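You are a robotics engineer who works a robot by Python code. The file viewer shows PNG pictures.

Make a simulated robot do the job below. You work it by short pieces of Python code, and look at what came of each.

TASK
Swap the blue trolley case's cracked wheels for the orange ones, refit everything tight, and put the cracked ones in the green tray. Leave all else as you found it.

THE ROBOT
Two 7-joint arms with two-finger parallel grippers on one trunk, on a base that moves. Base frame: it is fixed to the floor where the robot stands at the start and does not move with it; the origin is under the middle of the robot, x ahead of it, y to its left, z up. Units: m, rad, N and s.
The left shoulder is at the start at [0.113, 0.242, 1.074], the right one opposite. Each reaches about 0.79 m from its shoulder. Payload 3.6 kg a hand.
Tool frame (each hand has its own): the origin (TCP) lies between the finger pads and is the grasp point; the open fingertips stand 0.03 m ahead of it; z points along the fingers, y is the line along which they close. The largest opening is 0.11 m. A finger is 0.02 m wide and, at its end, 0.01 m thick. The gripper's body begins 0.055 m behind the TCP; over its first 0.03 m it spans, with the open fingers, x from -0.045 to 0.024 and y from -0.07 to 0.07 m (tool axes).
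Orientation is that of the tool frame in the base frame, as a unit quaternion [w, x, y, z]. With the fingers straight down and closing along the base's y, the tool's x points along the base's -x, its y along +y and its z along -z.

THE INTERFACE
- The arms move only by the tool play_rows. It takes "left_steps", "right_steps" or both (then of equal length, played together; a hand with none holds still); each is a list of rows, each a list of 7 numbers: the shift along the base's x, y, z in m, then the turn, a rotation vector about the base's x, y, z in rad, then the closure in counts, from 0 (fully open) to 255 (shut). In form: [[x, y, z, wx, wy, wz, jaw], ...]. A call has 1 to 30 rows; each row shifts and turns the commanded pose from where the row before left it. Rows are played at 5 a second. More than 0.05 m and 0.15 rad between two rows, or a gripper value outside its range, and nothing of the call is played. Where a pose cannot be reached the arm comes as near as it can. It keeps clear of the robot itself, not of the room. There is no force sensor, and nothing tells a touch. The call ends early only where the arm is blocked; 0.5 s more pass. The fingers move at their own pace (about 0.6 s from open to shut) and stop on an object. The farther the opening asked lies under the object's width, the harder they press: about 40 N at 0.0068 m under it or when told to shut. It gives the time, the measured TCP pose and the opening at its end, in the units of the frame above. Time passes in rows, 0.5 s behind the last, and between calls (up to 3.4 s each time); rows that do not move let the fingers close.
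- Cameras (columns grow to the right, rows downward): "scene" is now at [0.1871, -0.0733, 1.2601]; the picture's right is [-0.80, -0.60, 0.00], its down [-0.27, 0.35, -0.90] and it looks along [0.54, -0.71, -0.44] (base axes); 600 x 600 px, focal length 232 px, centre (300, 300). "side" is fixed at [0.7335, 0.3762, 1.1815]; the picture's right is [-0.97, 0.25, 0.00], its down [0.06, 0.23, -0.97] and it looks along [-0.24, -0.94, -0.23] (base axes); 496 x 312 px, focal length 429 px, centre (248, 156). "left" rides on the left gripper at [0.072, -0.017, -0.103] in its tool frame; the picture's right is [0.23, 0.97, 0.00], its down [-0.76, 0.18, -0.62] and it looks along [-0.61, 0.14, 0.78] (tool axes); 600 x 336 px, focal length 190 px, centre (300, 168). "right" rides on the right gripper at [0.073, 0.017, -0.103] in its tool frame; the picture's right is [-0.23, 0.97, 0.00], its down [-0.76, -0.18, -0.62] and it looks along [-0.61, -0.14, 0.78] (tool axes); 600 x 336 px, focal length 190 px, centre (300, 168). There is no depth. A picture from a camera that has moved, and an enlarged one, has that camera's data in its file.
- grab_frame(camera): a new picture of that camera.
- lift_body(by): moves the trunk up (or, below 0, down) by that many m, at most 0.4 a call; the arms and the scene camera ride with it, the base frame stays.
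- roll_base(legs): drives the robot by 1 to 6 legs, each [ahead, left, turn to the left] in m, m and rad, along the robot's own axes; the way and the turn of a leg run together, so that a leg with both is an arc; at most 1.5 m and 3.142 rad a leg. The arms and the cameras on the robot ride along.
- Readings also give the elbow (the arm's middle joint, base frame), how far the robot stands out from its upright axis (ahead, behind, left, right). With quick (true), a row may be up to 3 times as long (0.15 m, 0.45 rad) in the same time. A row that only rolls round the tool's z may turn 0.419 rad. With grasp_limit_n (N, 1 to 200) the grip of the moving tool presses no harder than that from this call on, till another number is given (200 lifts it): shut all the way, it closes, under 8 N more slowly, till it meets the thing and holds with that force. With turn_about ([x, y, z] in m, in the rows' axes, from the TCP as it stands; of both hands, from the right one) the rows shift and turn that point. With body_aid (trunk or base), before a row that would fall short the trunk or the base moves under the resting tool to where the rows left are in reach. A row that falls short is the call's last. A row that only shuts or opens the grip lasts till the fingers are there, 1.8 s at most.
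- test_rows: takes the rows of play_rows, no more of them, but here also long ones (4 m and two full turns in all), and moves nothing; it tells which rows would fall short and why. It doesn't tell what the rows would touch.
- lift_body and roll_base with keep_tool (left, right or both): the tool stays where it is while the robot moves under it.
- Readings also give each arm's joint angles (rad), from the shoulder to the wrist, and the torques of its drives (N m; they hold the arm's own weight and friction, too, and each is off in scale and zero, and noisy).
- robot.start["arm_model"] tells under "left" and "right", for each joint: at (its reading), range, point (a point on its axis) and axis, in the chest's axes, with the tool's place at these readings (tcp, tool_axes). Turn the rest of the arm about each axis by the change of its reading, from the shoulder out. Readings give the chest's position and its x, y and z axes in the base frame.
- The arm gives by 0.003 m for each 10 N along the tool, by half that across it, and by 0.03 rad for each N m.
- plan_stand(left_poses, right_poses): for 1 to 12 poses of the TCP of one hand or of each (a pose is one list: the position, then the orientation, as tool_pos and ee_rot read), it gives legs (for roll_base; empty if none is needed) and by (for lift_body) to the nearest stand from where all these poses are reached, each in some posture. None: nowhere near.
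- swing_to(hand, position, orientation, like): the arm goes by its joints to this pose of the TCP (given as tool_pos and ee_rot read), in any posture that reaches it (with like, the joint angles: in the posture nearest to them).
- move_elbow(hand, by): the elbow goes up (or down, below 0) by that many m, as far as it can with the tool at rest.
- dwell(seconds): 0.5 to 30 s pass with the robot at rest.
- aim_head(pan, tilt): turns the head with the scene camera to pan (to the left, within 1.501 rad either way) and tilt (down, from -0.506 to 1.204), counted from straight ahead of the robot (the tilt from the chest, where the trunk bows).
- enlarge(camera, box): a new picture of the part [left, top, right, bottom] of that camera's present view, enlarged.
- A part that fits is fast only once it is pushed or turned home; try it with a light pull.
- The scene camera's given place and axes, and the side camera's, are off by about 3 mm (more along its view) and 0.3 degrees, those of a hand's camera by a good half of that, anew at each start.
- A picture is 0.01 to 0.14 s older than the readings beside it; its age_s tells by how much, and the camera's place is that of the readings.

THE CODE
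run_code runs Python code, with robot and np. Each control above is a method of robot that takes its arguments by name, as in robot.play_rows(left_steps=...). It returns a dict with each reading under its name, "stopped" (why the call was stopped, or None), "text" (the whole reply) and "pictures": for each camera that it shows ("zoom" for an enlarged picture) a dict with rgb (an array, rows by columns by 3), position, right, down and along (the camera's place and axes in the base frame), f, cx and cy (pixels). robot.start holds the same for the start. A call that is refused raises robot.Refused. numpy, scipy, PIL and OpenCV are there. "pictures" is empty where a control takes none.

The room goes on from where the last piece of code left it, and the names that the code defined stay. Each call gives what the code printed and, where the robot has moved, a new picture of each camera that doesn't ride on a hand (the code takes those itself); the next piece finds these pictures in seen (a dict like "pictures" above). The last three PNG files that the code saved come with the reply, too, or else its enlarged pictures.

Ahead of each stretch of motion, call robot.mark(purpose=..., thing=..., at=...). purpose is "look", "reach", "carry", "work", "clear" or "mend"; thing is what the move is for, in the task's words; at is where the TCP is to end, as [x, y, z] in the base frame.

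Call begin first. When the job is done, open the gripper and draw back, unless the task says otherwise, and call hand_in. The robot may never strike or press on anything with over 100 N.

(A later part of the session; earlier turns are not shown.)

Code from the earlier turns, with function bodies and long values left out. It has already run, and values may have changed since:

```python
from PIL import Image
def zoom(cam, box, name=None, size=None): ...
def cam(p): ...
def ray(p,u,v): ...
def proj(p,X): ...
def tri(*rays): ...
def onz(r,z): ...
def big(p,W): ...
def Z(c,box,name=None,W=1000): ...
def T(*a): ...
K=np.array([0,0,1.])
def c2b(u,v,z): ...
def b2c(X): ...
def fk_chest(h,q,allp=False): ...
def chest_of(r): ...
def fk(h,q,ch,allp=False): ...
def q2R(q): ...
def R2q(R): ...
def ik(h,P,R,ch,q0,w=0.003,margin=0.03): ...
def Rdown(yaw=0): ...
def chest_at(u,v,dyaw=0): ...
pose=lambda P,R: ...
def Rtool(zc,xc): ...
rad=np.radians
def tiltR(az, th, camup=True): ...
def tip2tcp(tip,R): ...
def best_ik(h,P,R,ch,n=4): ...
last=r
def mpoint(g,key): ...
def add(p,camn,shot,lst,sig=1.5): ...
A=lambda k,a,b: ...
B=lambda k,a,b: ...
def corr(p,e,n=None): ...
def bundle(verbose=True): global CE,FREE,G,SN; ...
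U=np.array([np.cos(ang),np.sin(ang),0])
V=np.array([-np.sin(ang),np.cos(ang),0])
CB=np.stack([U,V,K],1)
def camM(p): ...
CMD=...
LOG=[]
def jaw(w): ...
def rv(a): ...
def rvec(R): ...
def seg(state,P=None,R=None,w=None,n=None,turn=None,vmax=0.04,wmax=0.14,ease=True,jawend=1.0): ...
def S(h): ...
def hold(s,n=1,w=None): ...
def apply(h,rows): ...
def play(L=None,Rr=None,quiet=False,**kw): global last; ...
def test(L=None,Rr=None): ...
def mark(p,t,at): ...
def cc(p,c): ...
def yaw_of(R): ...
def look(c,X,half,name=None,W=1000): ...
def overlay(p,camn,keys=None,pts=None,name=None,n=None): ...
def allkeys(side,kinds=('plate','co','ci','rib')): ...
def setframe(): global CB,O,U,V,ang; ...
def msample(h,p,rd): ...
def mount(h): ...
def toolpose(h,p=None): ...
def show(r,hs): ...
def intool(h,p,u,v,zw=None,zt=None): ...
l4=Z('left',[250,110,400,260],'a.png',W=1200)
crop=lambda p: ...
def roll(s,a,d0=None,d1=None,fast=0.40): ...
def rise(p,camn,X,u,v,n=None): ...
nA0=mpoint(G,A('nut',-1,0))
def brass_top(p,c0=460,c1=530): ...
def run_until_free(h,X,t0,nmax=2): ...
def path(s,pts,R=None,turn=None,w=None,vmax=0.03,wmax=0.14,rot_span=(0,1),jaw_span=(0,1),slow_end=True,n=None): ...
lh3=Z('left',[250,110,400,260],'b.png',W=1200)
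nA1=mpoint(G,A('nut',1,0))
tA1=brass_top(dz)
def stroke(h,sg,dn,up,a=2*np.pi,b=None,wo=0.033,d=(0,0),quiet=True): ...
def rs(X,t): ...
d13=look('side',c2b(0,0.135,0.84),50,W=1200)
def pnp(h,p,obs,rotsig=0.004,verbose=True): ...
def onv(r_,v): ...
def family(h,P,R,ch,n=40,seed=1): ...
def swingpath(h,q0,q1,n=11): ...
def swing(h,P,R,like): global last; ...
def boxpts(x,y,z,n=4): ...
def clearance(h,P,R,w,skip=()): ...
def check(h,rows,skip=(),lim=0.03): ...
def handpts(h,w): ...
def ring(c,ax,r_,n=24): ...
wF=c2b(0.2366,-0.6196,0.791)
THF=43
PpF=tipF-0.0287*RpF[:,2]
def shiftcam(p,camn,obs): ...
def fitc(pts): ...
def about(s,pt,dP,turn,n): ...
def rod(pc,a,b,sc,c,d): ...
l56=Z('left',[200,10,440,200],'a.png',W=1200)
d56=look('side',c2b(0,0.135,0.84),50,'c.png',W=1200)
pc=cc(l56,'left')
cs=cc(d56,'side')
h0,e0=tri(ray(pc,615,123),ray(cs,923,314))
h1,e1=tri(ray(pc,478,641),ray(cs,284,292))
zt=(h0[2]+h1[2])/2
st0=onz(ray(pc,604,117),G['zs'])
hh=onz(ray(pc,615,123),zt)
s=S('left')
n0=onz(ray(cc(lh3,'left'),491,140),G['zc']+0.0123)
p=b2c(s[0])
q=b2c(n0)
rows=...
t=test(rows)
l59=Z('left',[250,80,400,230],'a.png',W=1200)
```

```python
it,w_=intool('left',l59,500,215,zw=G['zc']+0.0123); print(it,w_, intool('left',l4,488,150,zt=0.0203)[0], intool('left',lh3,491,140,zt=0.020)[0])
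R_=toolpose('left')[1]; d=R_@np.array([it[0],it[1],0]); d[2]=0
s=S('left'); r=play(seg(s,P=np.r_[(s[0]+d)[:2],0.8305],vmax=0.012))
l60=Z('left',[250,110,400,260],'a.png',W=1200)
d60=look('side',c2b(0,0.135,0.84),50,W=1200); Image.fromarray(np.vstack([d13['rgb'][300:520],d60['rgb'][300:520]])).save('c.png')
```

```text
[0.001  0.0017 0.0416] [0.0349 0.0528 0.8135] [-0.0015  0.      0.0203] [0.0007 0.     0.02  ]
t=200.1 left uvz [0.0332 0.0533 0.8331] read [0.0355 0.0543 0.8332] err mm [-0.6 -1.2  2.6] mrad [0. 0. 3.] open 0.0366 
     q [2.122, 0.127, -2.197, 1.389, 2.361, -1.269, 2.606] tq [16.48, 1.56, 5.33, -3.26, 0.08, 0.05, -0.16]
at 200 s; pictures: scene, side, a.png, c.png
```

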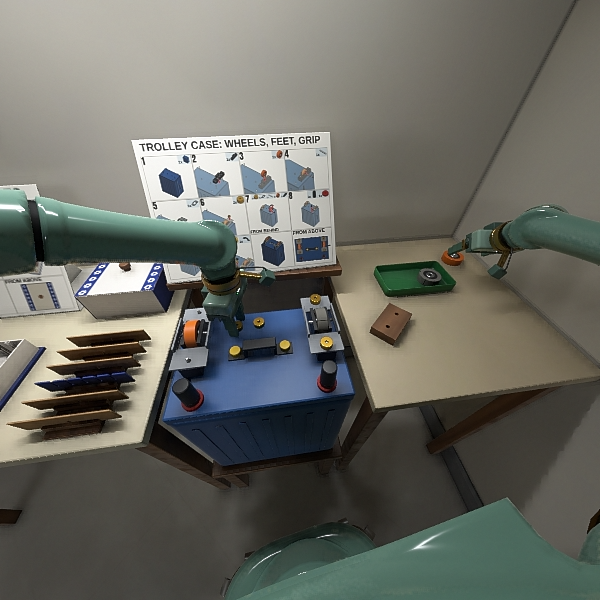

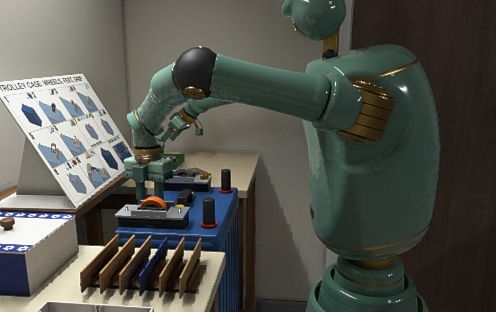

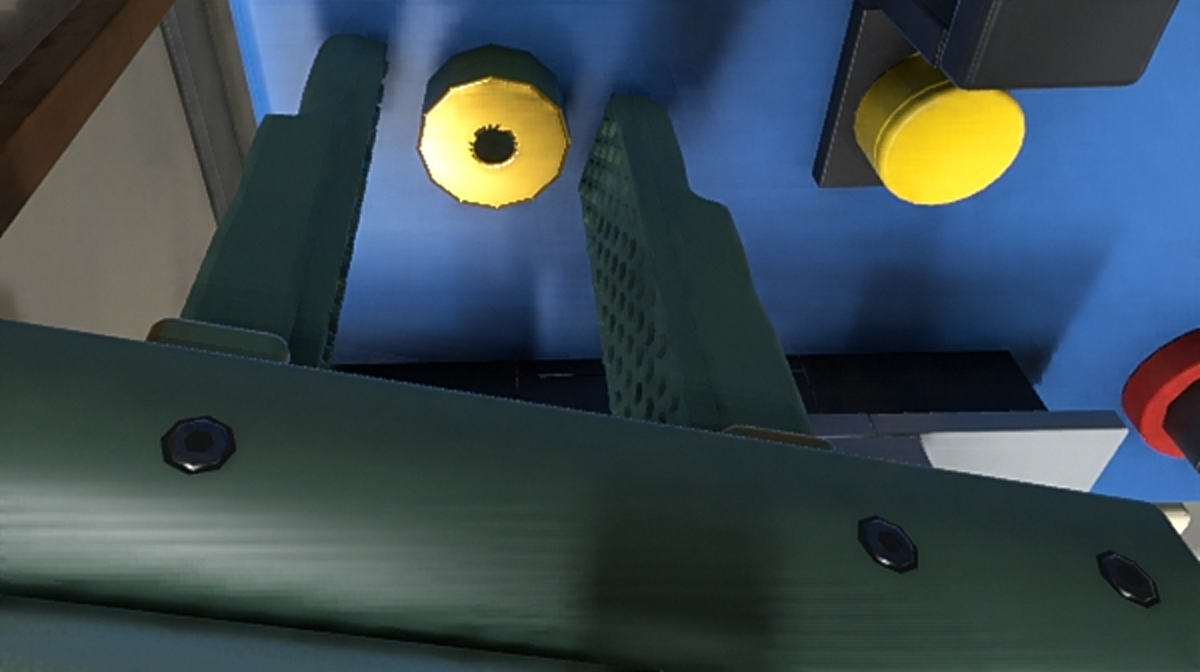

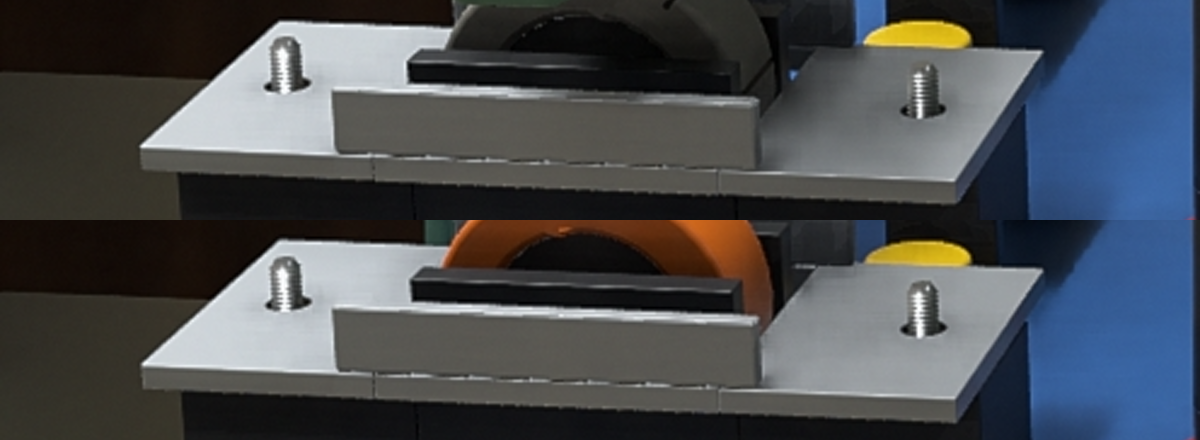

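```python
print({k:(np.round(b2c(v[0]),4),v[2]) for k,v in CMD.items()})
print(last.keys())
print(last['text'])
Z('left',[0,0,600,336],'a.png',W=1200)
Z('side',[0,0,496,312],'b.png',W=1200)
Z('scene',[0,0,600,600],'c.png',W=1000)
```

```text
{'left': (array([0.0338, 0.0545, 0.8305]), 171.54545454545453), 'right': (array([ 0.1756, -0.6066,  0.8627]), 60.272727272727266)}
dict_keys(['stopped', 'text', 'time_s', 'left_tool_pos', 'left_ee_rot', 'left_opening', 'left_joint angles', 'left_joint torques', 'left_elbow', 'right_tool_pos', 'right_ee_rot', 'right_opening', 'right_joint angles', 'right_joint torques', 'right_elbow', "left joints allow a turn about the tool's z of", 'trunk travel left (down, up)', 'robot x, y, heading', 'stands out', 'chest position', 'chest axes', 'head pan, tilt', 'pictures'])
time_s: 200.1
left_tool_pos: [0.7177, -0.655, 0.8332]
left_ee_rot: [0.001, -0.459, 0.888, 0.0]
left_opening: 0.0366
left_joint angles: [2.122, 0.127, -2.197, 1.389, 2.361, -1.269, 2.606]
left_joint torques: [16.48, 1.56, 5.33, -3.26, 0.08, 0.05, -0.16]
left_elbow: [0.6188, -0.4118, 1.1458]
right_tool_pos: [0.6182, -1.3227, 0.8624]
right_ee_rot: [0.35, 0.259, 0.895, -0.101]
right_opening: 0.0843
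right_joint angles: [1.78, 1.276, -1.749, 1.194, 1.566, -0.74, 0.581]
right_joint torques: [12.51, 0.59, 7.32, -0.51, 0.0, 0.59, 0.13]
right_elbow: [0.2512, -1.1345, 1.0657]
left joints allow a turn about the tool's z of: [6.109, -0.698]
trunk travel left (down, up): [-0.192, 0.571]
robot x, y, heading: [0.1569, -0.5621, -0.24]
stands out: [0.674, 0.302, 0.331, 0.685]
chest position: [0.246, -0.5849, 1.0798]
chest axes: [[0.9376, -0.2313, -0.2597], [0.2396, 0.9709, 0.0003], [0.2521, -0.0625, 0.9657]]
head pan, tilt: [-0.25, 0.798]
at 200 s; pictures: a.png, b.png, c.png
```

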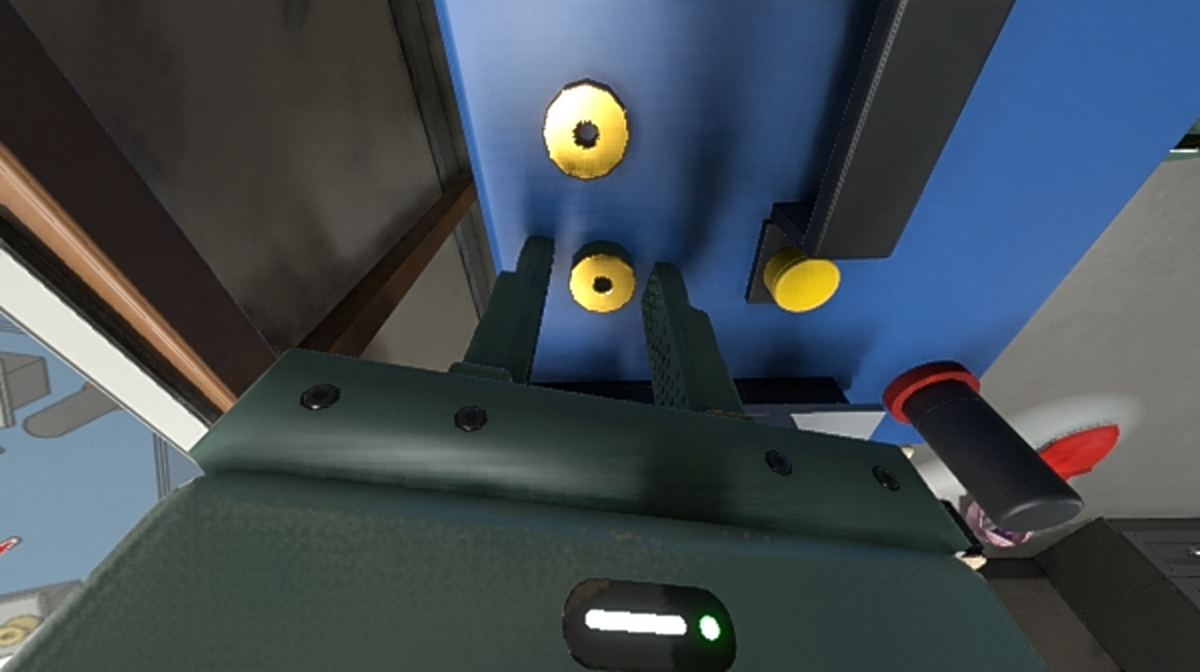

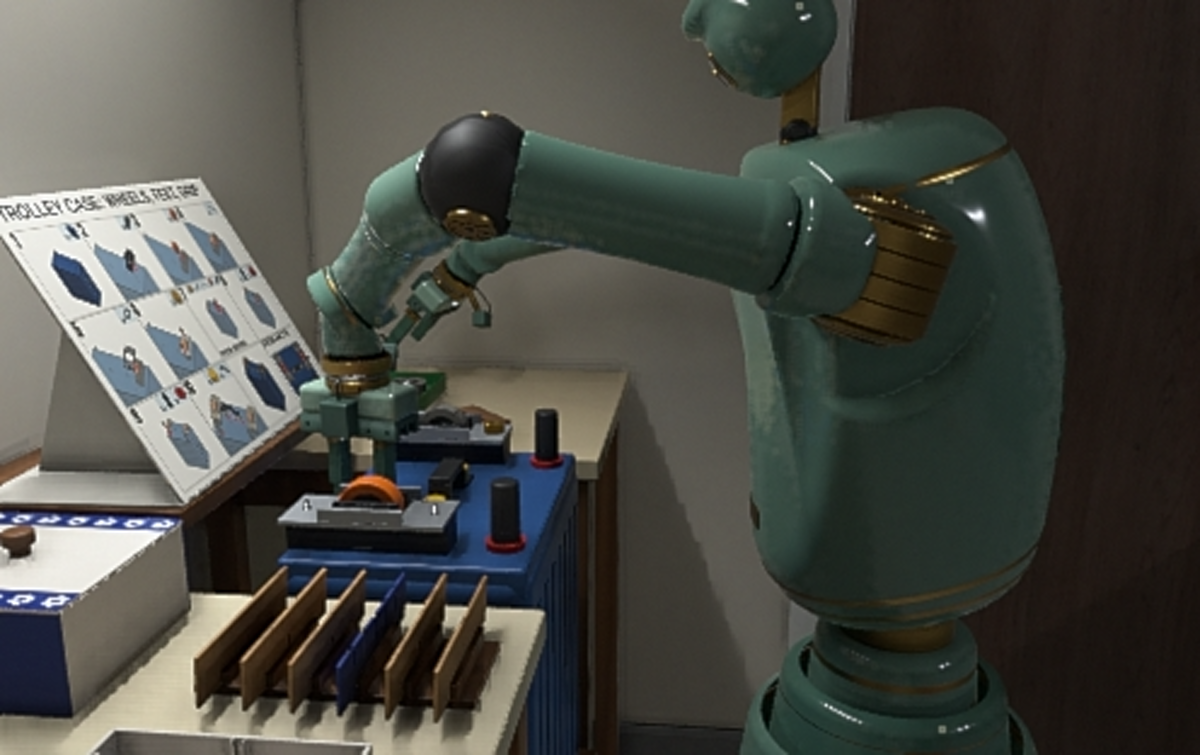

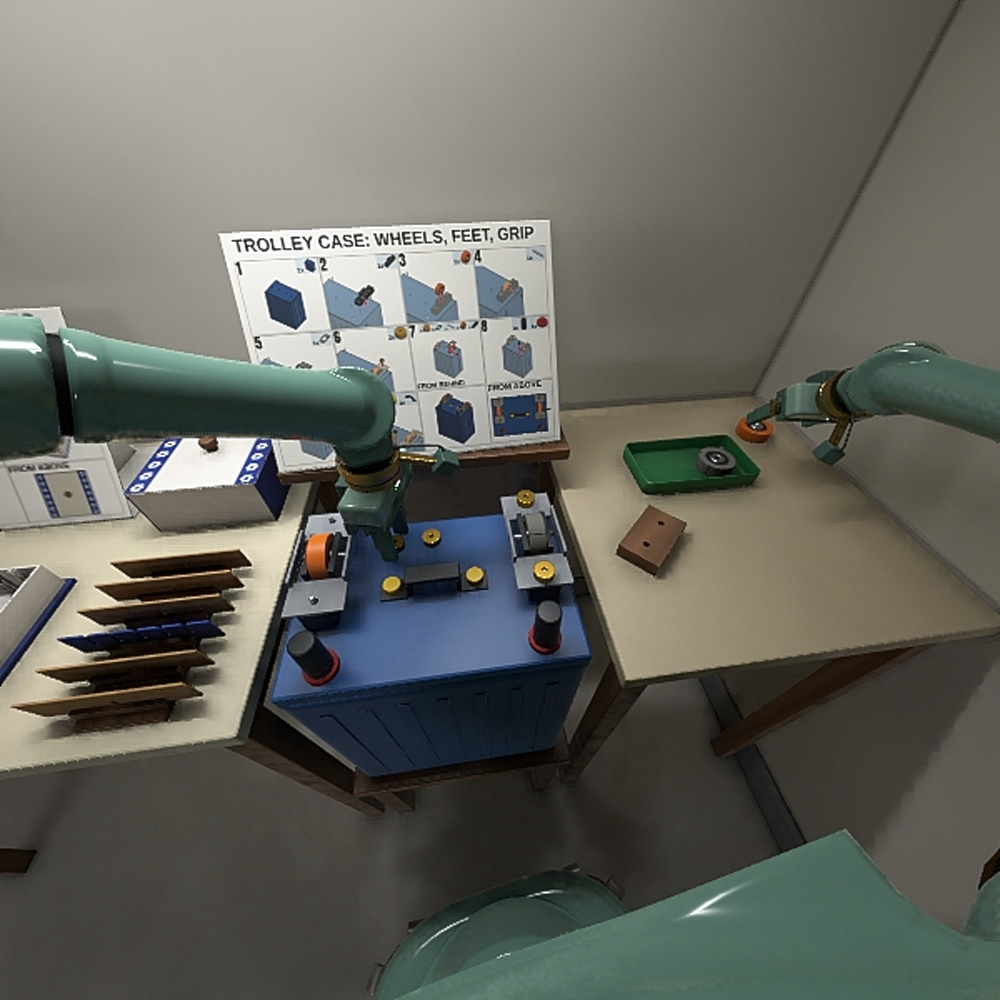

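```python
print(G)
print(b2c(nA0),b2c(nA1),tA1)
for i,(h,P,R,r) in enumerate(LOG):
    if h=='left':
        print(i,np.round(b2c(P),4),round(np.degrees(yaw_of(R))),'act',np.round(CB.T@(np.array(r['left_tool_pos'])-P)*1000,1),r['left_opening'],r['left_joint angles'][6],r['left_joint torques'][4:],r['time_s'])
```

```text
{'x0': np.float64(0.6654094806654312), 'y0': np.float64(-0.6934029046269694), 'ang': np.float64(-0.3578391033816404), 'hv': np.float64(0.13486105069530657), 'zc': np.float64(0.8012300686285388), 'zp': np.float64(0.8350716378542741), 'pl': np.float64(0.07664282137899665), 'pw': np.float64(0.03374456530669764), 'nu': np.float64(0.06188552029129751), 'zn': np.float64(0.8473670687309721), 'rl': np.float64(0.039500411813171744), 'zr': np.float64(0.8476268241965988), 'cl': np.float64(0.030596964482115935), 'co': np.float64(0.018659209936403933), 'ci': np.float64(0.012179672420541373), 'zk': np.float64(0.8482003776054935), 'za': np.float64(0.8380345985984395), 'al': np.float64(0.027976990919993595), 'hl': np.float64(0.07657564696820959), 'zs': 0.8445, 'zh': 0.8311}
[-0.0619  0.1349  0.8474] [0.0619 0.1349 0.8474] 263
0 [-0.0626  0.1348  0.915 ] 105 act [-0.  -0.9  0.7] 0.0357 -2.325 [0.09, 0.07, -0.09] 9.1
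1 [-0.0621  0.1357  0.8671] 105 act [ 0.9 -1.1  0.7] 0.0337 -2.388 [0.18, -0.02, -0.19] 11.1
2 [-0.0621  0.1357  0.8671] 105 act [ 1.6 -1.2  0.5] 0.0236 -2.388 [-0.19, -0.09, -0.1] 11.6
3 [-0.0621  0.1357  0.8671] -75 act [0.3 0.4 0.7] 0.0236 0.464 [0.71, 1.07, -0.15] 14.4
4 [-0.0621  0.1357  0.8671] 30 act [-0.4 -0.7  2.1] 0.0236 2.157 [-0.14, 0.1, -0.11] 16.1
5 [-0.0621  0.1357  0.8711] 30 act [-0.3 -0.7 -1.8] 0.0236 2.157 [-0.2, -0.29, -0.19] 16.6
6 [-0.0621  0.1357  0.8701] 75 act [ 0.1 -1.6 -1.2] 0.0236 2.876 [-0.04, -0.15, -0.21] 17.9
7 [-0.0621  0.1357  0.8679] 75 act [-0.5 -0.1  2.3] 0.033 -2.813 [0.09, 0.07, -0.08] 22.3
8 [-0.0621  0.1357  0.8704] 75 act [ 0.4 -0.5  0.3] 0.0237 2.854 [0.19, 0.71, -0.08] 26.7
9 [-0.0621  0.1357  0.8734] 75 act [ 0.3 -0.5 -2.7] 0.0237 2.857 [0.54, 0.54, -0.2] 27.2
10 [-0.0621  0.1357  0.8689] 75 act [ 1.3 -1.1  0.1] 0.0328 -2.84 [0.01, 0.08, -0.16] 31.7
11 [-0.0621  0.1357  0.8734] 75 act [ 0.1 -2.4 -3.7] 0.0242 2.847 [-0.21, -0.57, -0.11] 36.4
12 [-0.0621  0.1357  0.8699] 75 act [ 0.1 -2.  -0.4] 0.0327 -2.843 [0.14, 0.08, -0.12] 41.0
13 [-0.0621  0.1357  0.8744] 75 act [ 1.3 -1.1 -1.6] 0.0238 2.827 [0.13, 0.66, -0.07] 45.4
14 [-0.0621  0.1357  0.8709] 75 act [-1.   0.4  0.7] 0.0327 -2.871 [0.09, 0.05, -0.13] 49.8
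15 [-0.0621  0.1357  0.8754] 75 act [ 0.4 -0.5  2. ] 0.0239 2.813 [0.06, -0.07, -0.16] 54.4
16 [0.035 0.055 0.833] 75 act [-0.2 -1.2  1.7] 0.0239 2.662 [0.02, 0.1, -0.14] 56.8
17 [0.035  0.055  0.8312] 75 act [-0.2 -0.9  1.4] 0.0339 2.66 [0.03, 0.02, -0.11] 57.7
18 [0.0619 0.1359 0.9   ] 105 act [-0.3 -1.3  1.2] 0.0339 -2.651 [-0.03, 0.05, -0.13] 62.5
19 [0.0621 0.1359 0.8662] 105 act [-0.6 -1.4  1.6] 0.0339 -2.709 [0.03, 0.04, -0.11] 63.3
20 [0.0621 0.1359 0.8667] 105 act [-0.6  0.3  2.2] 0.0238 3.012 [0.63, 0.39, -0.15] 67.9
21 [0.0627 0.1359 0.8672] 105 act [ 0.7 -0.9  2.8] 0.033 -2.787 [0.15, -0.03, -0.16] 72.4
22 [0.0627 0.1359 0.8677] 100 act [-0.3 -1.7  1.9] 0.0238 2.934 [-0.52, 0.49, -0.09] 76.6
23 [0.0627 0.1359 0.8682] 100 act [-0.1  0.1  1. ] 0.0327 -2.857 [0.13, 0.01, -0.14] 81.1
24 [0.0627 0.1359 0.8687] 100 act [-1.2 -0.8  1. ] 0.0238 2.939 [0.07, 0.06, -0.09] 85.6
25 [0.0627 0.1359 0.8692] 100 act [-1. -1.  1.] 0.033 -2.843 [0.13, -0.05, -0.08] 90.0
26 [0.0627 0.1359 0.8732] 100 act [-0.3 -0.3 -1.5] 0.0241 2.923 [-0.2, 0.06, -0.18] 94.7
27 [0.0623 0.1359 0.8702] 160 act [-0.7 -1.   0.7] 0.0329 -1.899 [0.06, 0.04, -0.12] 98.6
28 [0.0623 0.1359 0.8732] -110 act [ 0.2 -1.   1.2] 0.0241 -0.435 [0.04, -0.04, -0.12] 100.7
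29 [0.038  0.005  0.8315] -50 act [-0.7 -2.9  1.8] 0.0241 0.707 [0.0, 0.04, -0.17] 103.5
30 [0.038  0.005  0.8315] -50 act [-0.5 -3.   1.4] 0.0341 0.707 [0.09, -0.02, -0.13] 104.0
31 [0.0008 0.136  0.9   ] 0 act [-0.4 -1.8  0.2] 0.0818 1.496 [0.07, -0.05, -0.17] 106.4
32 [0.0006 0.1366 0.8625] 0 act [-0.6 -2.4  1.1] 0.0818 1.484 [0.03, 0.11, -0.12] 107.2
33 [0.0006 0.1366 0.8625] 0 act [-0.6 -2.7  1.2] 0.0675 1.485 [0.04, 0.03, -0.18] 108.4
34 [0.001  0.1374 0.88  ] 0 act [-0.4 -1.7  2.2] 0.0675 1.489 [0.15, -0.08, -0.1] 109.4
35 [-0.11    0.      0.8325] 90 act [-1.4 -1.5  1.6] 0.0675 3.03 [0.16, -0.26, -0.16] 114.2
36 [-0.11    0.      0.8325] 90 act [-1.  -1.5  1.1] 0.0794 3.03 [0.14, -0.09, -0.16] 114.7
37 [0.001 0.169 0.89 ] 90 act [-0.2 -0.8  3. ] 0.0199 2.719 [0.03, 0.06, -0.09] 117.0
38 [-0.0018  0.167   0.856 ] 90 act [ 0.3 -0.4  0.3] 0.0199 2.733 [0.16, -0.06, -0.18] 118.1
39 [-0.0015  0.1647  0.856 ] 90 act [ 0.2 -2.   0.7] 0.0066 2.74 [0.16, 0.02, -0.15] 119.0
40 [-0.0015  0.1697  0.856 ] 90 act [ 0.3 -1.3  0.6] 0.0066 2.73 [0.0, 0.03, -0.11] 119.9
41 [-0.0015  0.2197  0.8557] 90 act [-0.6 -0.1  1.9] 0.0066 2.676 [0.02, 0.12, -0.17] 122.4
42 [-0.0015  0.3397  0.8757] 90 act [-1.4 -0.3  4.2] 0.0066 2.506 [0.0, -0.09, -0.13] 124.1
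63 [-0.0015  0.2217  0.8557] 90 act [-2.8 -1.2  0.5] 0.0066 2.775 [0.07, 0.03, -0.14] 174.9
65 [0.0007 0.2142 0.856 ] 90 act [-0.1 -0.1  0.7] 0.0066 2.779 [-0.02, 0.1, -0.1] 175.6
66 [-0.0005  0.2032  0.8555] 90 act [ 0.1 -0.3  1.4] 0.0066 2.803 [0.14, 0.09, -0.15] 176.9
67 [-0.0005  0.199   0.8555] 90 act [-0.3  2.6  1.5] 0.0066 2.813 [0.95, 1.19, -0.15] 177.8
68 [0.0011 0.2026 0.8593] 87 act [-1.3 -0.5  0.3] 0.0066 2.813 [0.08, -0.08, -0.2] 179.2
69 [0.0011 0.1978 0.8587] 87 act [-0.1 -0.9  2.1] 0.0066 2.82 [0.09, 0.19, -0.17] 180.0
70 [-0.0009  0.1834  0.8553] 90 act [-2.3 -0.8  1.5] 0.0066 2.852 [0.19, 0.08, -0.14] 181.6
71 [-0.0003  0.1754  0.8553] 90 act [ 0.4 -0.   1.5] 0.0066 2.862 [0.2, 0.12, -0.16] 182.5
72 [-0.0003  0.1644  0.8553] 90 act [-0.2 -1.1  1.8] 0.0066 2.883 [0.16, 0.33, -0.12] 183.6
73 [-0.0003  0.1657  0.8548] 90 act [-0.5 -2.5  2.1] 0.0198 2.882 [0.04, 0.02, -0.16] 184.5
74 [-0.11  0.    0.86] 90 act [ 0.7 -0.9  1.8] 0.0786 3.014 [-0.01, 0.1, -0.18] 186.8
75 [-0.11    0.      0.8325] 90 act [ 0.8 -2.1  2.3] 0.0786 3.026 [-0.03, 0.07, -0.13] 187.6
76 [-0.11    0.      0.8325] 90 act [ 0.8 -2.2  2.2] 0.0672 3.026 [0.07, 0.0, -0.12] 188.4
77 [0.0008 0.1365 0.881 ] 0 act [-1.2  1.   2.3] 0.0672 1.414 [0.04, 0.09, -0.22] 192.8
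78 [0.0011 0.1356 0.8695] 0 act [-0.2 -1.7  1.7] 0.0672 1.412 [0.02, 0.1, -0.07] 194.0
79 [0.0004 0.1362 0.8607] 0 act [-0.9 -1.   3.6] 0.0672 1.414 [0.2, -0.02, -0.21] 194.7
80 [0.0004 0.1362 0.8607] 0 act [-1.  -1.3  2. ] 0.0803 1.412 [0.06, -0.01, -0.1] 195.3
81 [0.0357 0.055  0.852 ] 75 act [ 0.6 -1.2  2.2] 0.0366 2.604 [0.01, 0.11, -0.11] 199.4
82 [0.0338 0.0545 0.8305] 75 act [ 1.8 -0.2  2.7] 0.0366 2.606 [0.08, 0.05, -0.16] 200.1
at 200 s; pictures: none, as the robot has not moved
```

```python
print(b2c(wF),b2c(PpF),THF)
p=robot.grab_frame(camera='right')['pictures']['right']
p=Z('right',[150,40,450,208],None,W=1200)
th=np.linspace(0,2*np.pi,24,endpoint=False)
pts=[wF+K*0.011+0.03*(U*np.cos(t)+V*np.sin(t)) for t in th]+[wF+K*0.011]
overlay(p,'right',pts=pts,name='a.png');
```

```text
[ 0.2366 -0.6196  0.791 ] [ 0.2223 -0.6166  0.8115] 43
at 200 s; pictures: a.png
```

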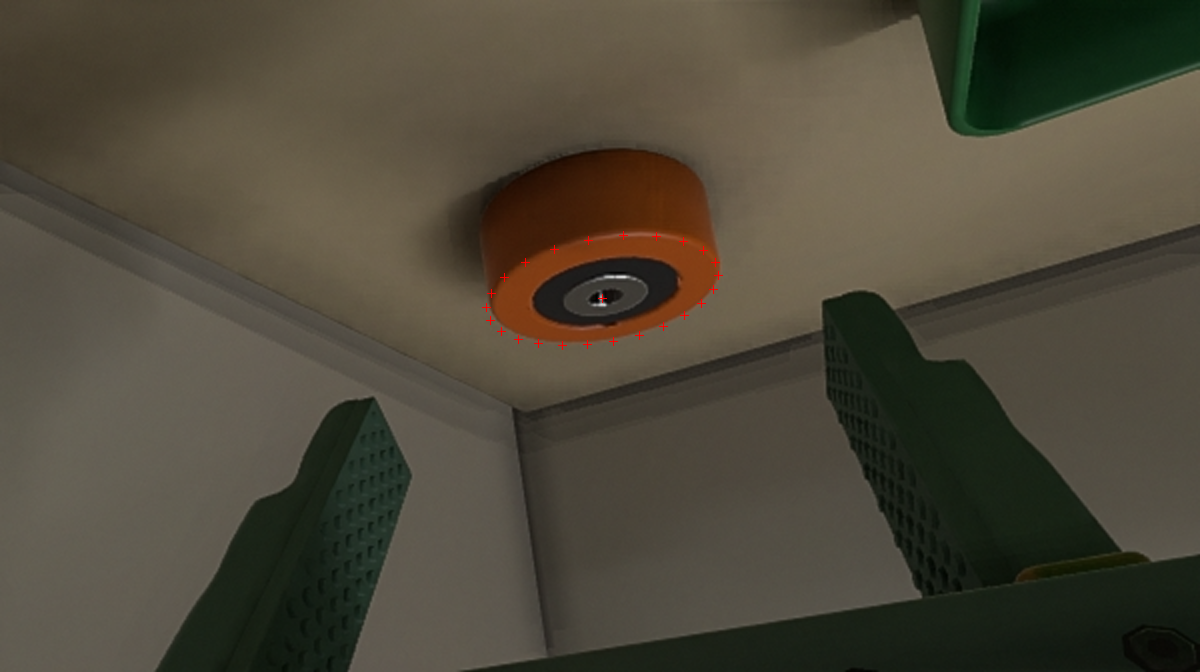

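```python
tgt=c2b(-0.0619+0.0003,0.1349+0.0010,0.8790)
mark('carry','nut of the left wheel plate',tgt)
s=S('left'); rows=hold(s,1,w=0.016)
rows+=path(s,[c2b(0.030,0.055,0.862),c2b(0.0,0.065,0.882),c2b(-0.052,0.092,0.887),c2b(-0.0616,0.120,0.886),c2b(-0.0616,0.1359,0.883),tgt],vmax=0.025)
print(check('left',rows,skip=('case',)),len(rows))
play(rows)
Z('left',[250,110,400,260],'a.png',W=1200)
look('side',nA0,16,'b.png')
look('scene',nA0,16,'c.png');
```

```text
{'handle': (0.03, 3), 'hA': (0.002, 9), 'footA': (0.023, 9)} 10
t=202.7 left uvz [-0.0608  0.1336  0.8801] read [-0.0609  0.1348  0.8795] err mm [ 0.8 -2.3  1.1] mrad [0. 2. 2.] open 0.0238 
     q [2.382, 0.469, -2.265, 1.955, 2.255, -1.211, 2.744] tq [14.11, 0.25, 5.44, -2.61, -0.03, 0.04, -0.12]
at 203 s; pictures: scene, side, a.png, b.png, c.png
```

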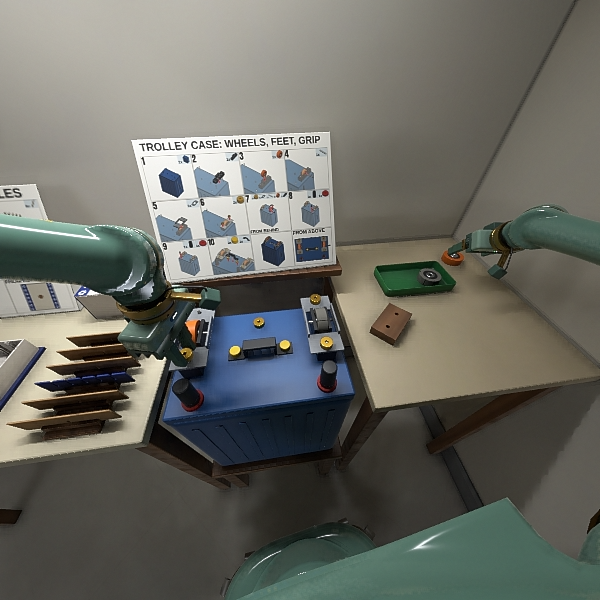

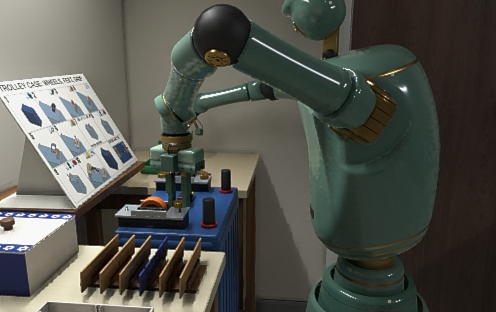

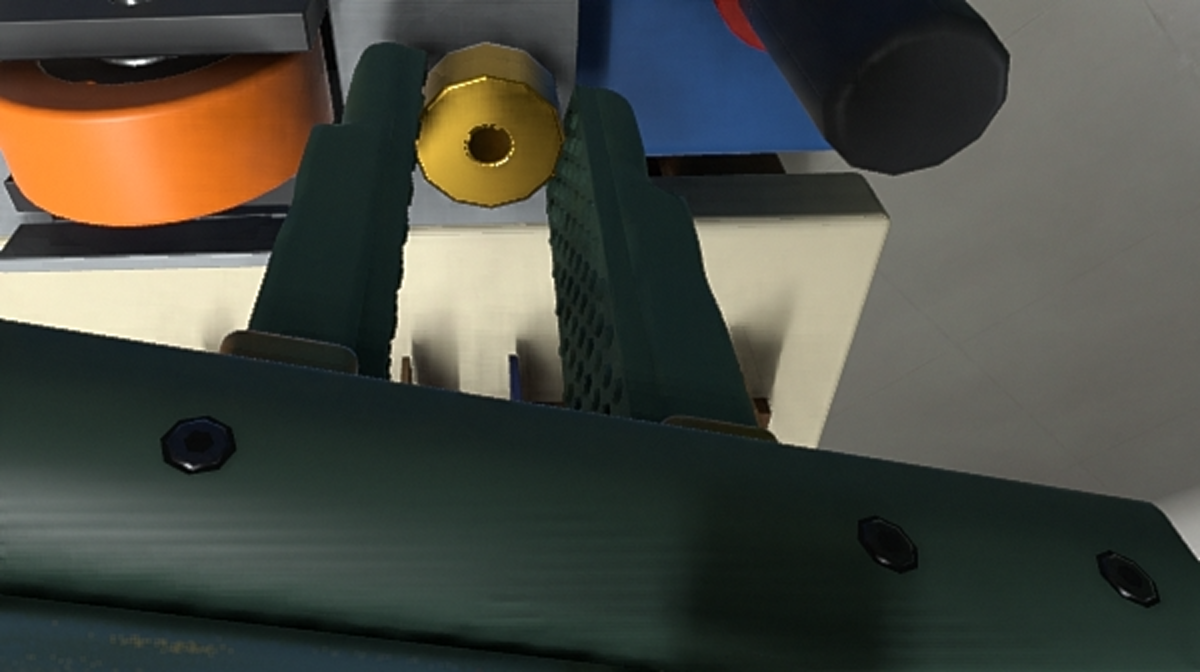

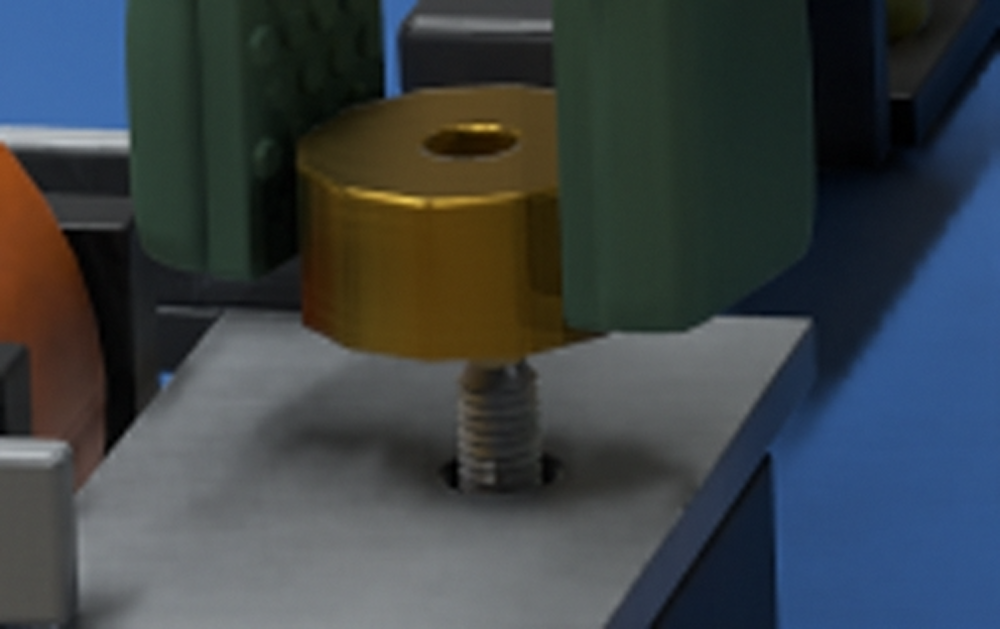

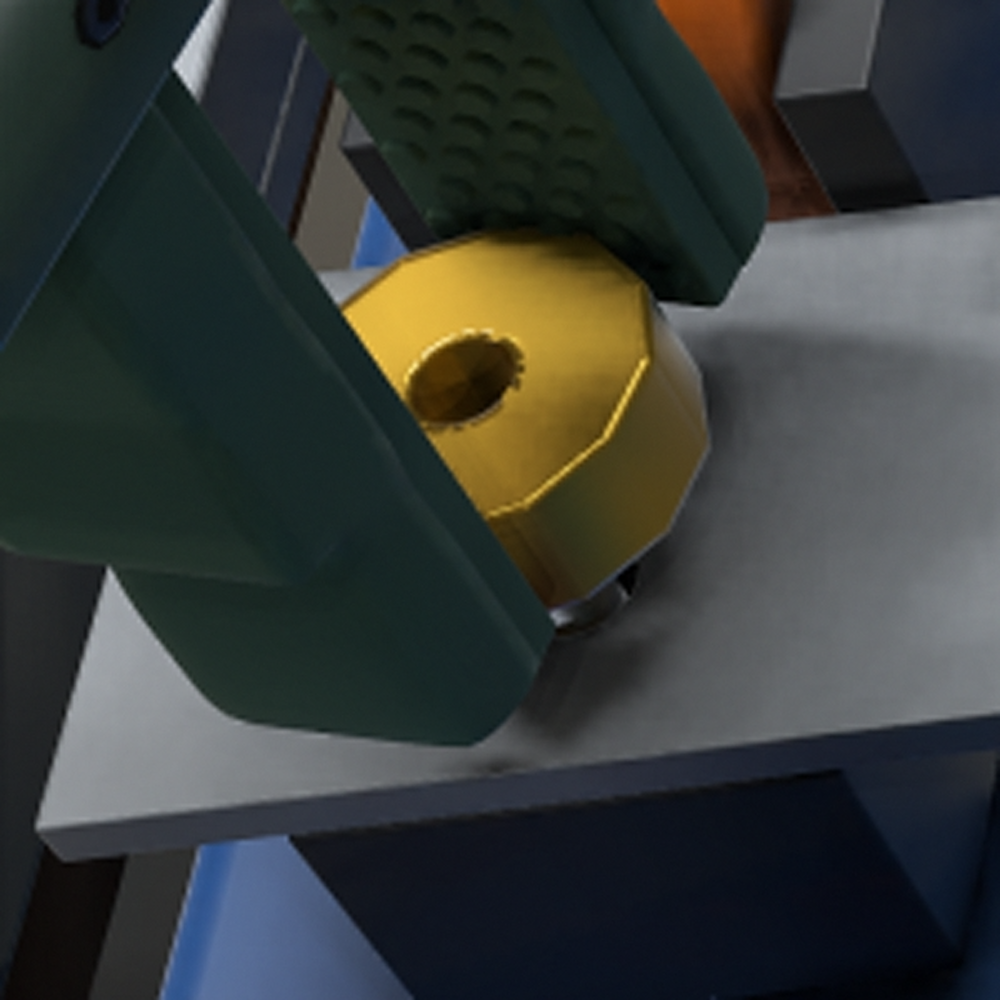

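```python
ps=look('side',nA0,16); pc=look('scene',nA0,16)
X,e=tri(ray(cc(ps,'side'),471,141),ray(cc(pc,'scene'),463,379)); print('nut hole',b2c(X),e)
print('stud side',proj(cc(ps,'side'),c2b(-0.0619,0.1349,0.8351)),proj(cc(ps,'side'),c2b(-0.0619,0.1349,0.8445)))
print('stud scene',proj(cc(pc,'scene'),c2b(-0.0619,0.1349,0.8351)))
pl=Z('left',[150,0,450,168],None,W=1200)
overlay(pl,'left',keys=allkeys('A'),name='a.png')
pz=Z('left',[250,110,400,260],None,W=1200)
print(intool('left',pz,488,144,zt=0.0199))
pc2=look('scene',nA0,32); overlay(pc2,'scene',keys=allkeys('A'),name='b.png')
ps2=look('side',c2b(0,.1349,.84),45); overlay(ps2,'side',keys=allkeys('A',kinds=('plate','co','ci','rib'))+[A('stud',1,0),A('stud',-1,0)],name='c.png');
```

```text
nut hole [-0.0604  0.1335  0.8603] [0.0, 0.0]
stud side [498.7962 479.4136] [494.0255 356.3235]
stud scene [563.7116 586.4341]
(array([-0.0001, -0.0003,  0.0199]), array([-0.0605,  0.1336,  0.8602]))
at 203 s; pictures: a.png, b.png, c.png
```

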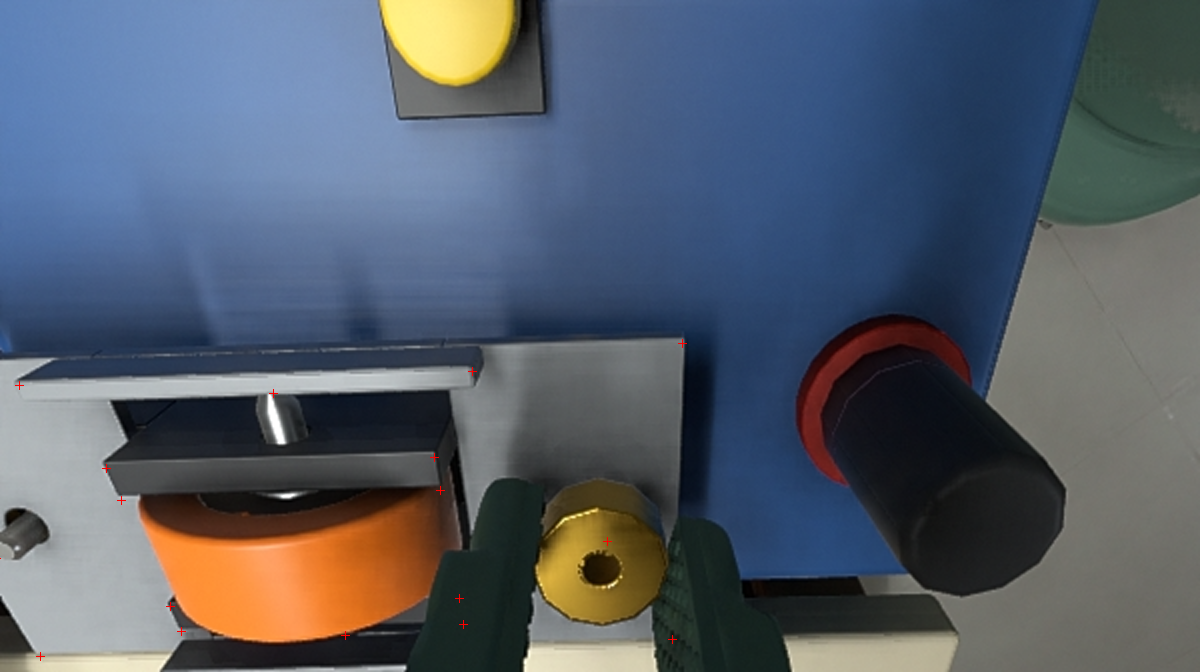

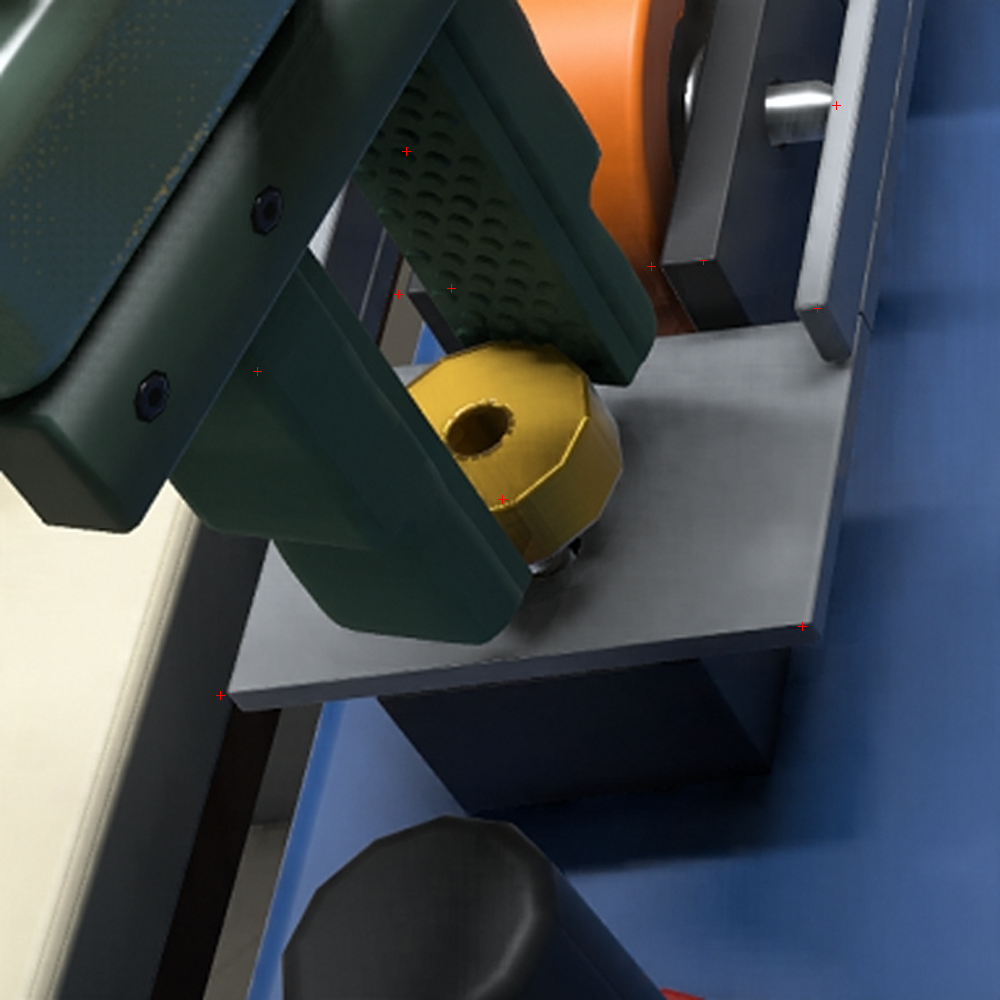

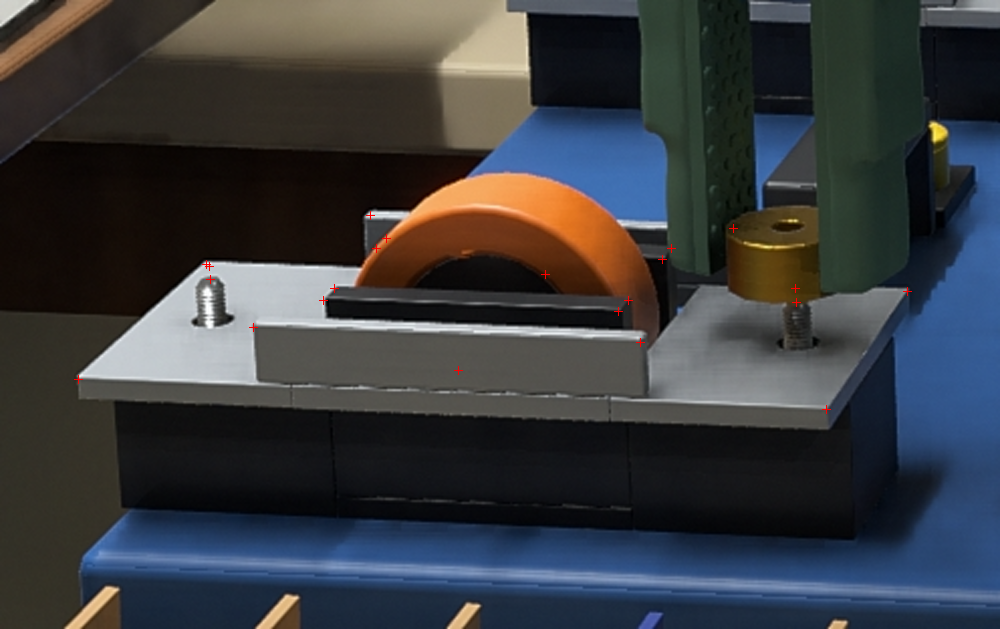

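```python
s=S('left'); u,v,z=b2c(s[0])
tgt=c2b(u-0.0013,v+0.0006,0.8700)
mark('carry','nut of the left wheel plate',tgt)
rows=seg(s,c2b(u-0.0015,v+0.0008,0.8765),n=1)+seg(s,tgt,n=2)
play(rows)
dz=look('side',nA0,16,'a.png'); print(brass_top(dz))
look('scene',nA0,16,'b.png')
Z('left',[250,110,400,260],'c.png',W=1200);
```

```text
t=203.6 left uvz [-0.0617  0.1358  0.8728] read [-0.0622  0.1359  0.8736] err mm [ 1.2 -0.7  2.8] mrad [-2.  1.  4.] open 0.0238 
     q [2.368, 0.475, -2.274, 1.96, 2.232, -1.197, 2.744] tq [13.72, 0.51, 4.36, -3.59, -0.46, -0.41, -0.15]
186
at 204 s; pictures: scene, side, a.png, b.png, c.png
```

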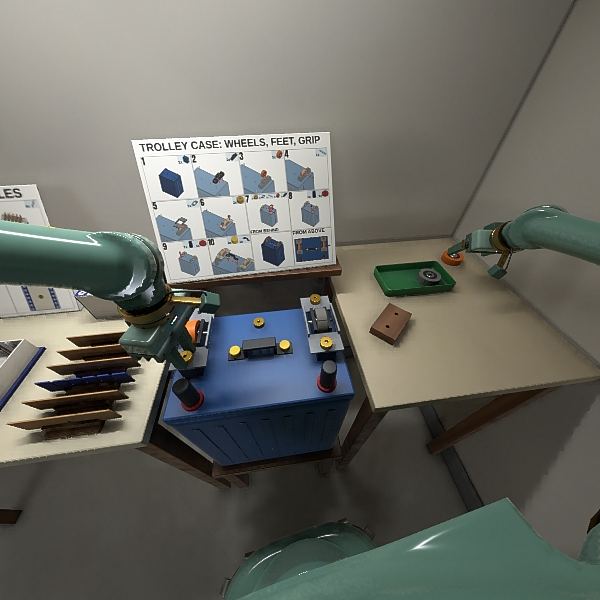

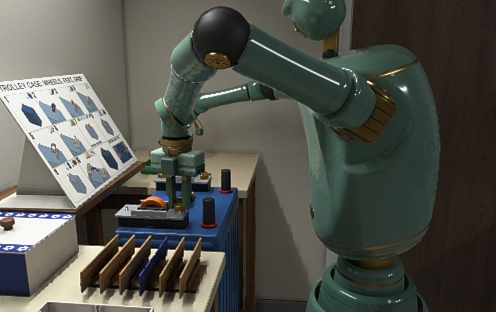

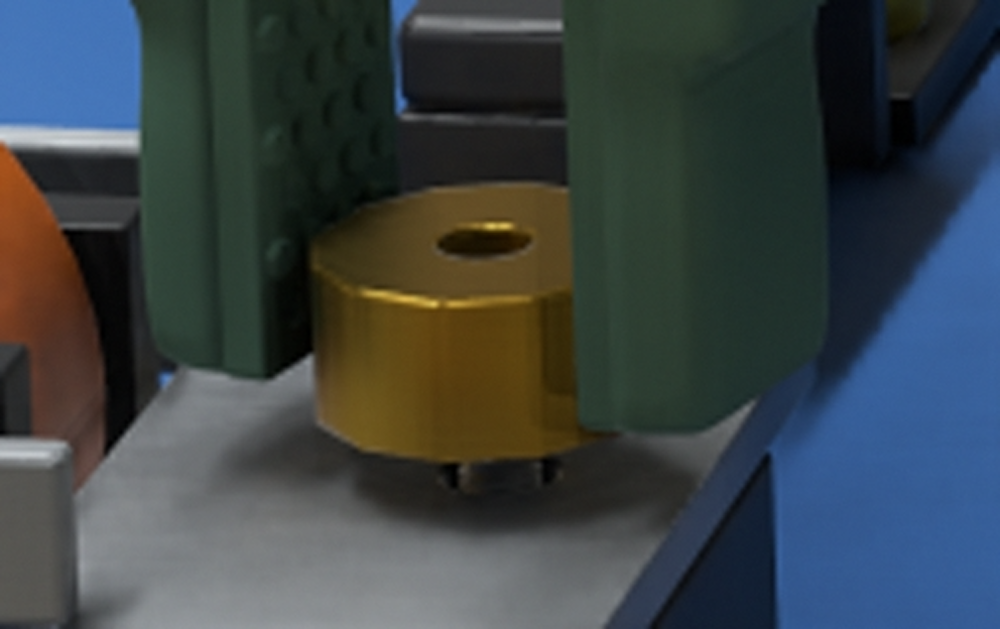

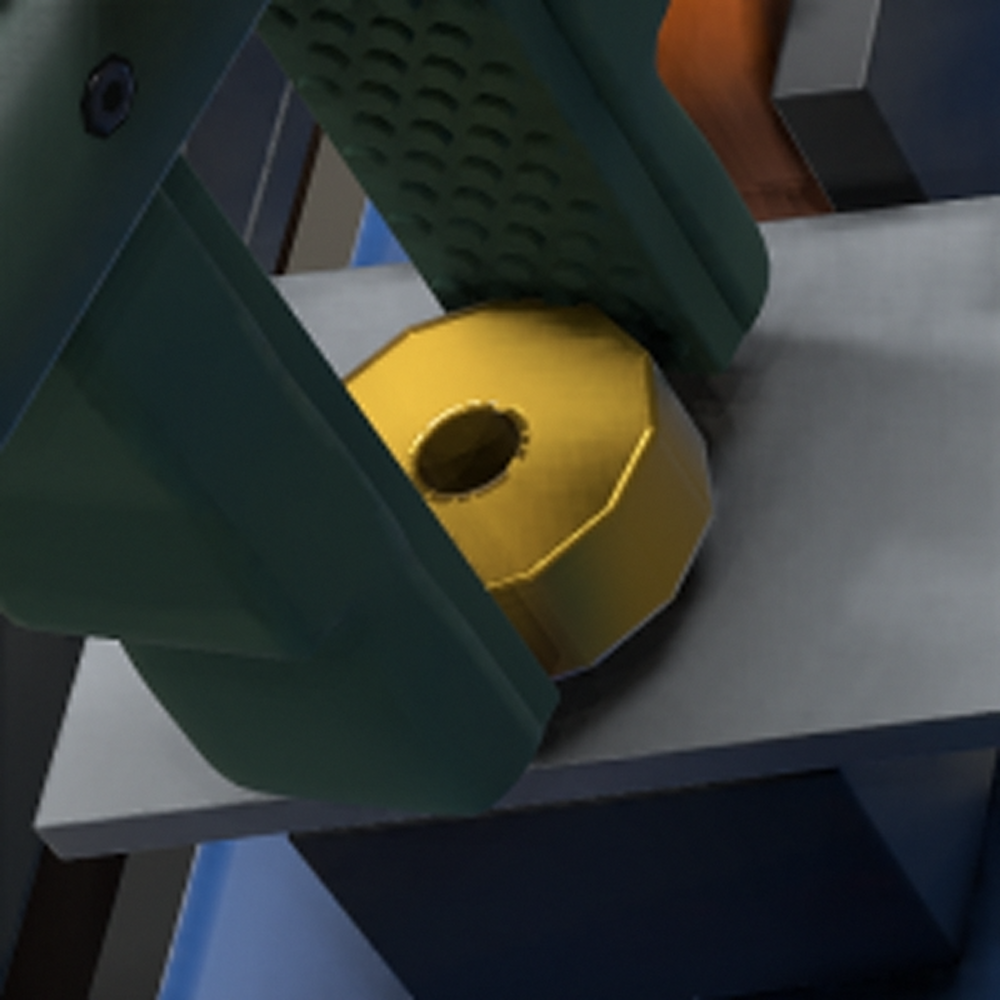

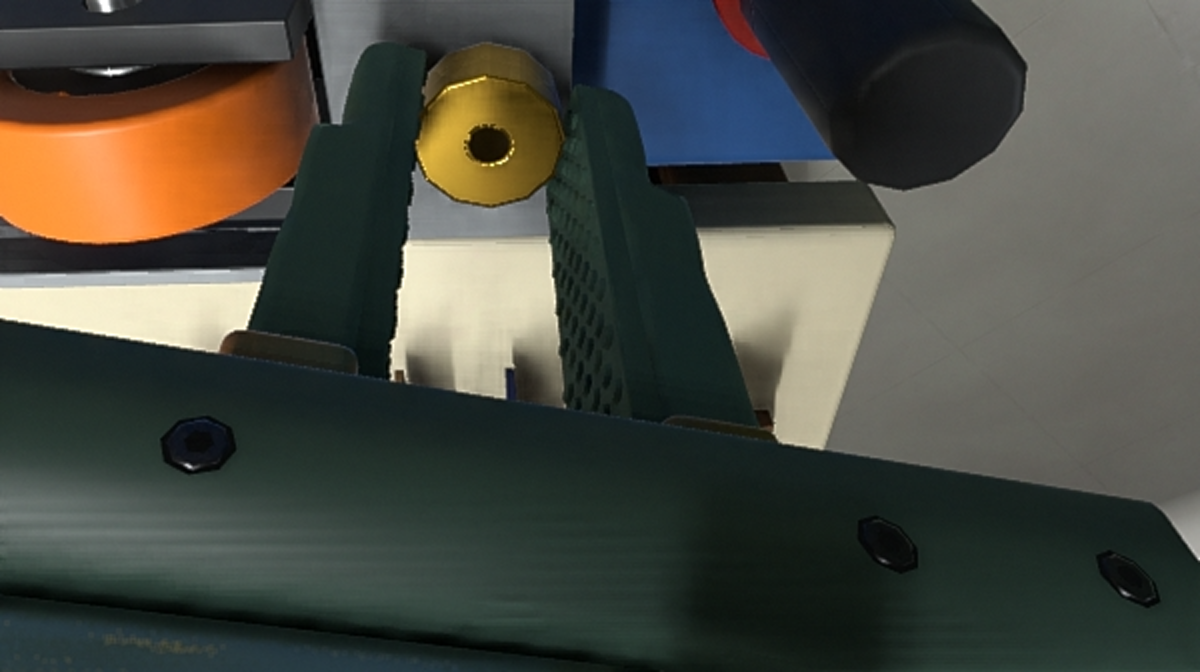

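```python
ps=look('side',nA0,16); pc=look('scene',nA0,16)
X,e=tri(ray(cc(ps,'side'),485,240),ray(cc(pc,'scene'),469,450)); print('nut hole',b2c(X),e)
print(proj(cc(ps,'side'),c2b(-0.0619,0.1349,0.853)),proj(cc(pc,'scene'),c2b(-0.0619,0.1349,0.853)))
# wrench estimate from torque change
q=np.array(last['left_joint angles'])
```

```text
nut hole [-0.0616  0.135   0.8534] [0.0, 0.0]
[489.6931 244.54  ] [471.6422 455.9376]
at 204 s; pictures: 547_zoom.png, 549_zoom.png
```

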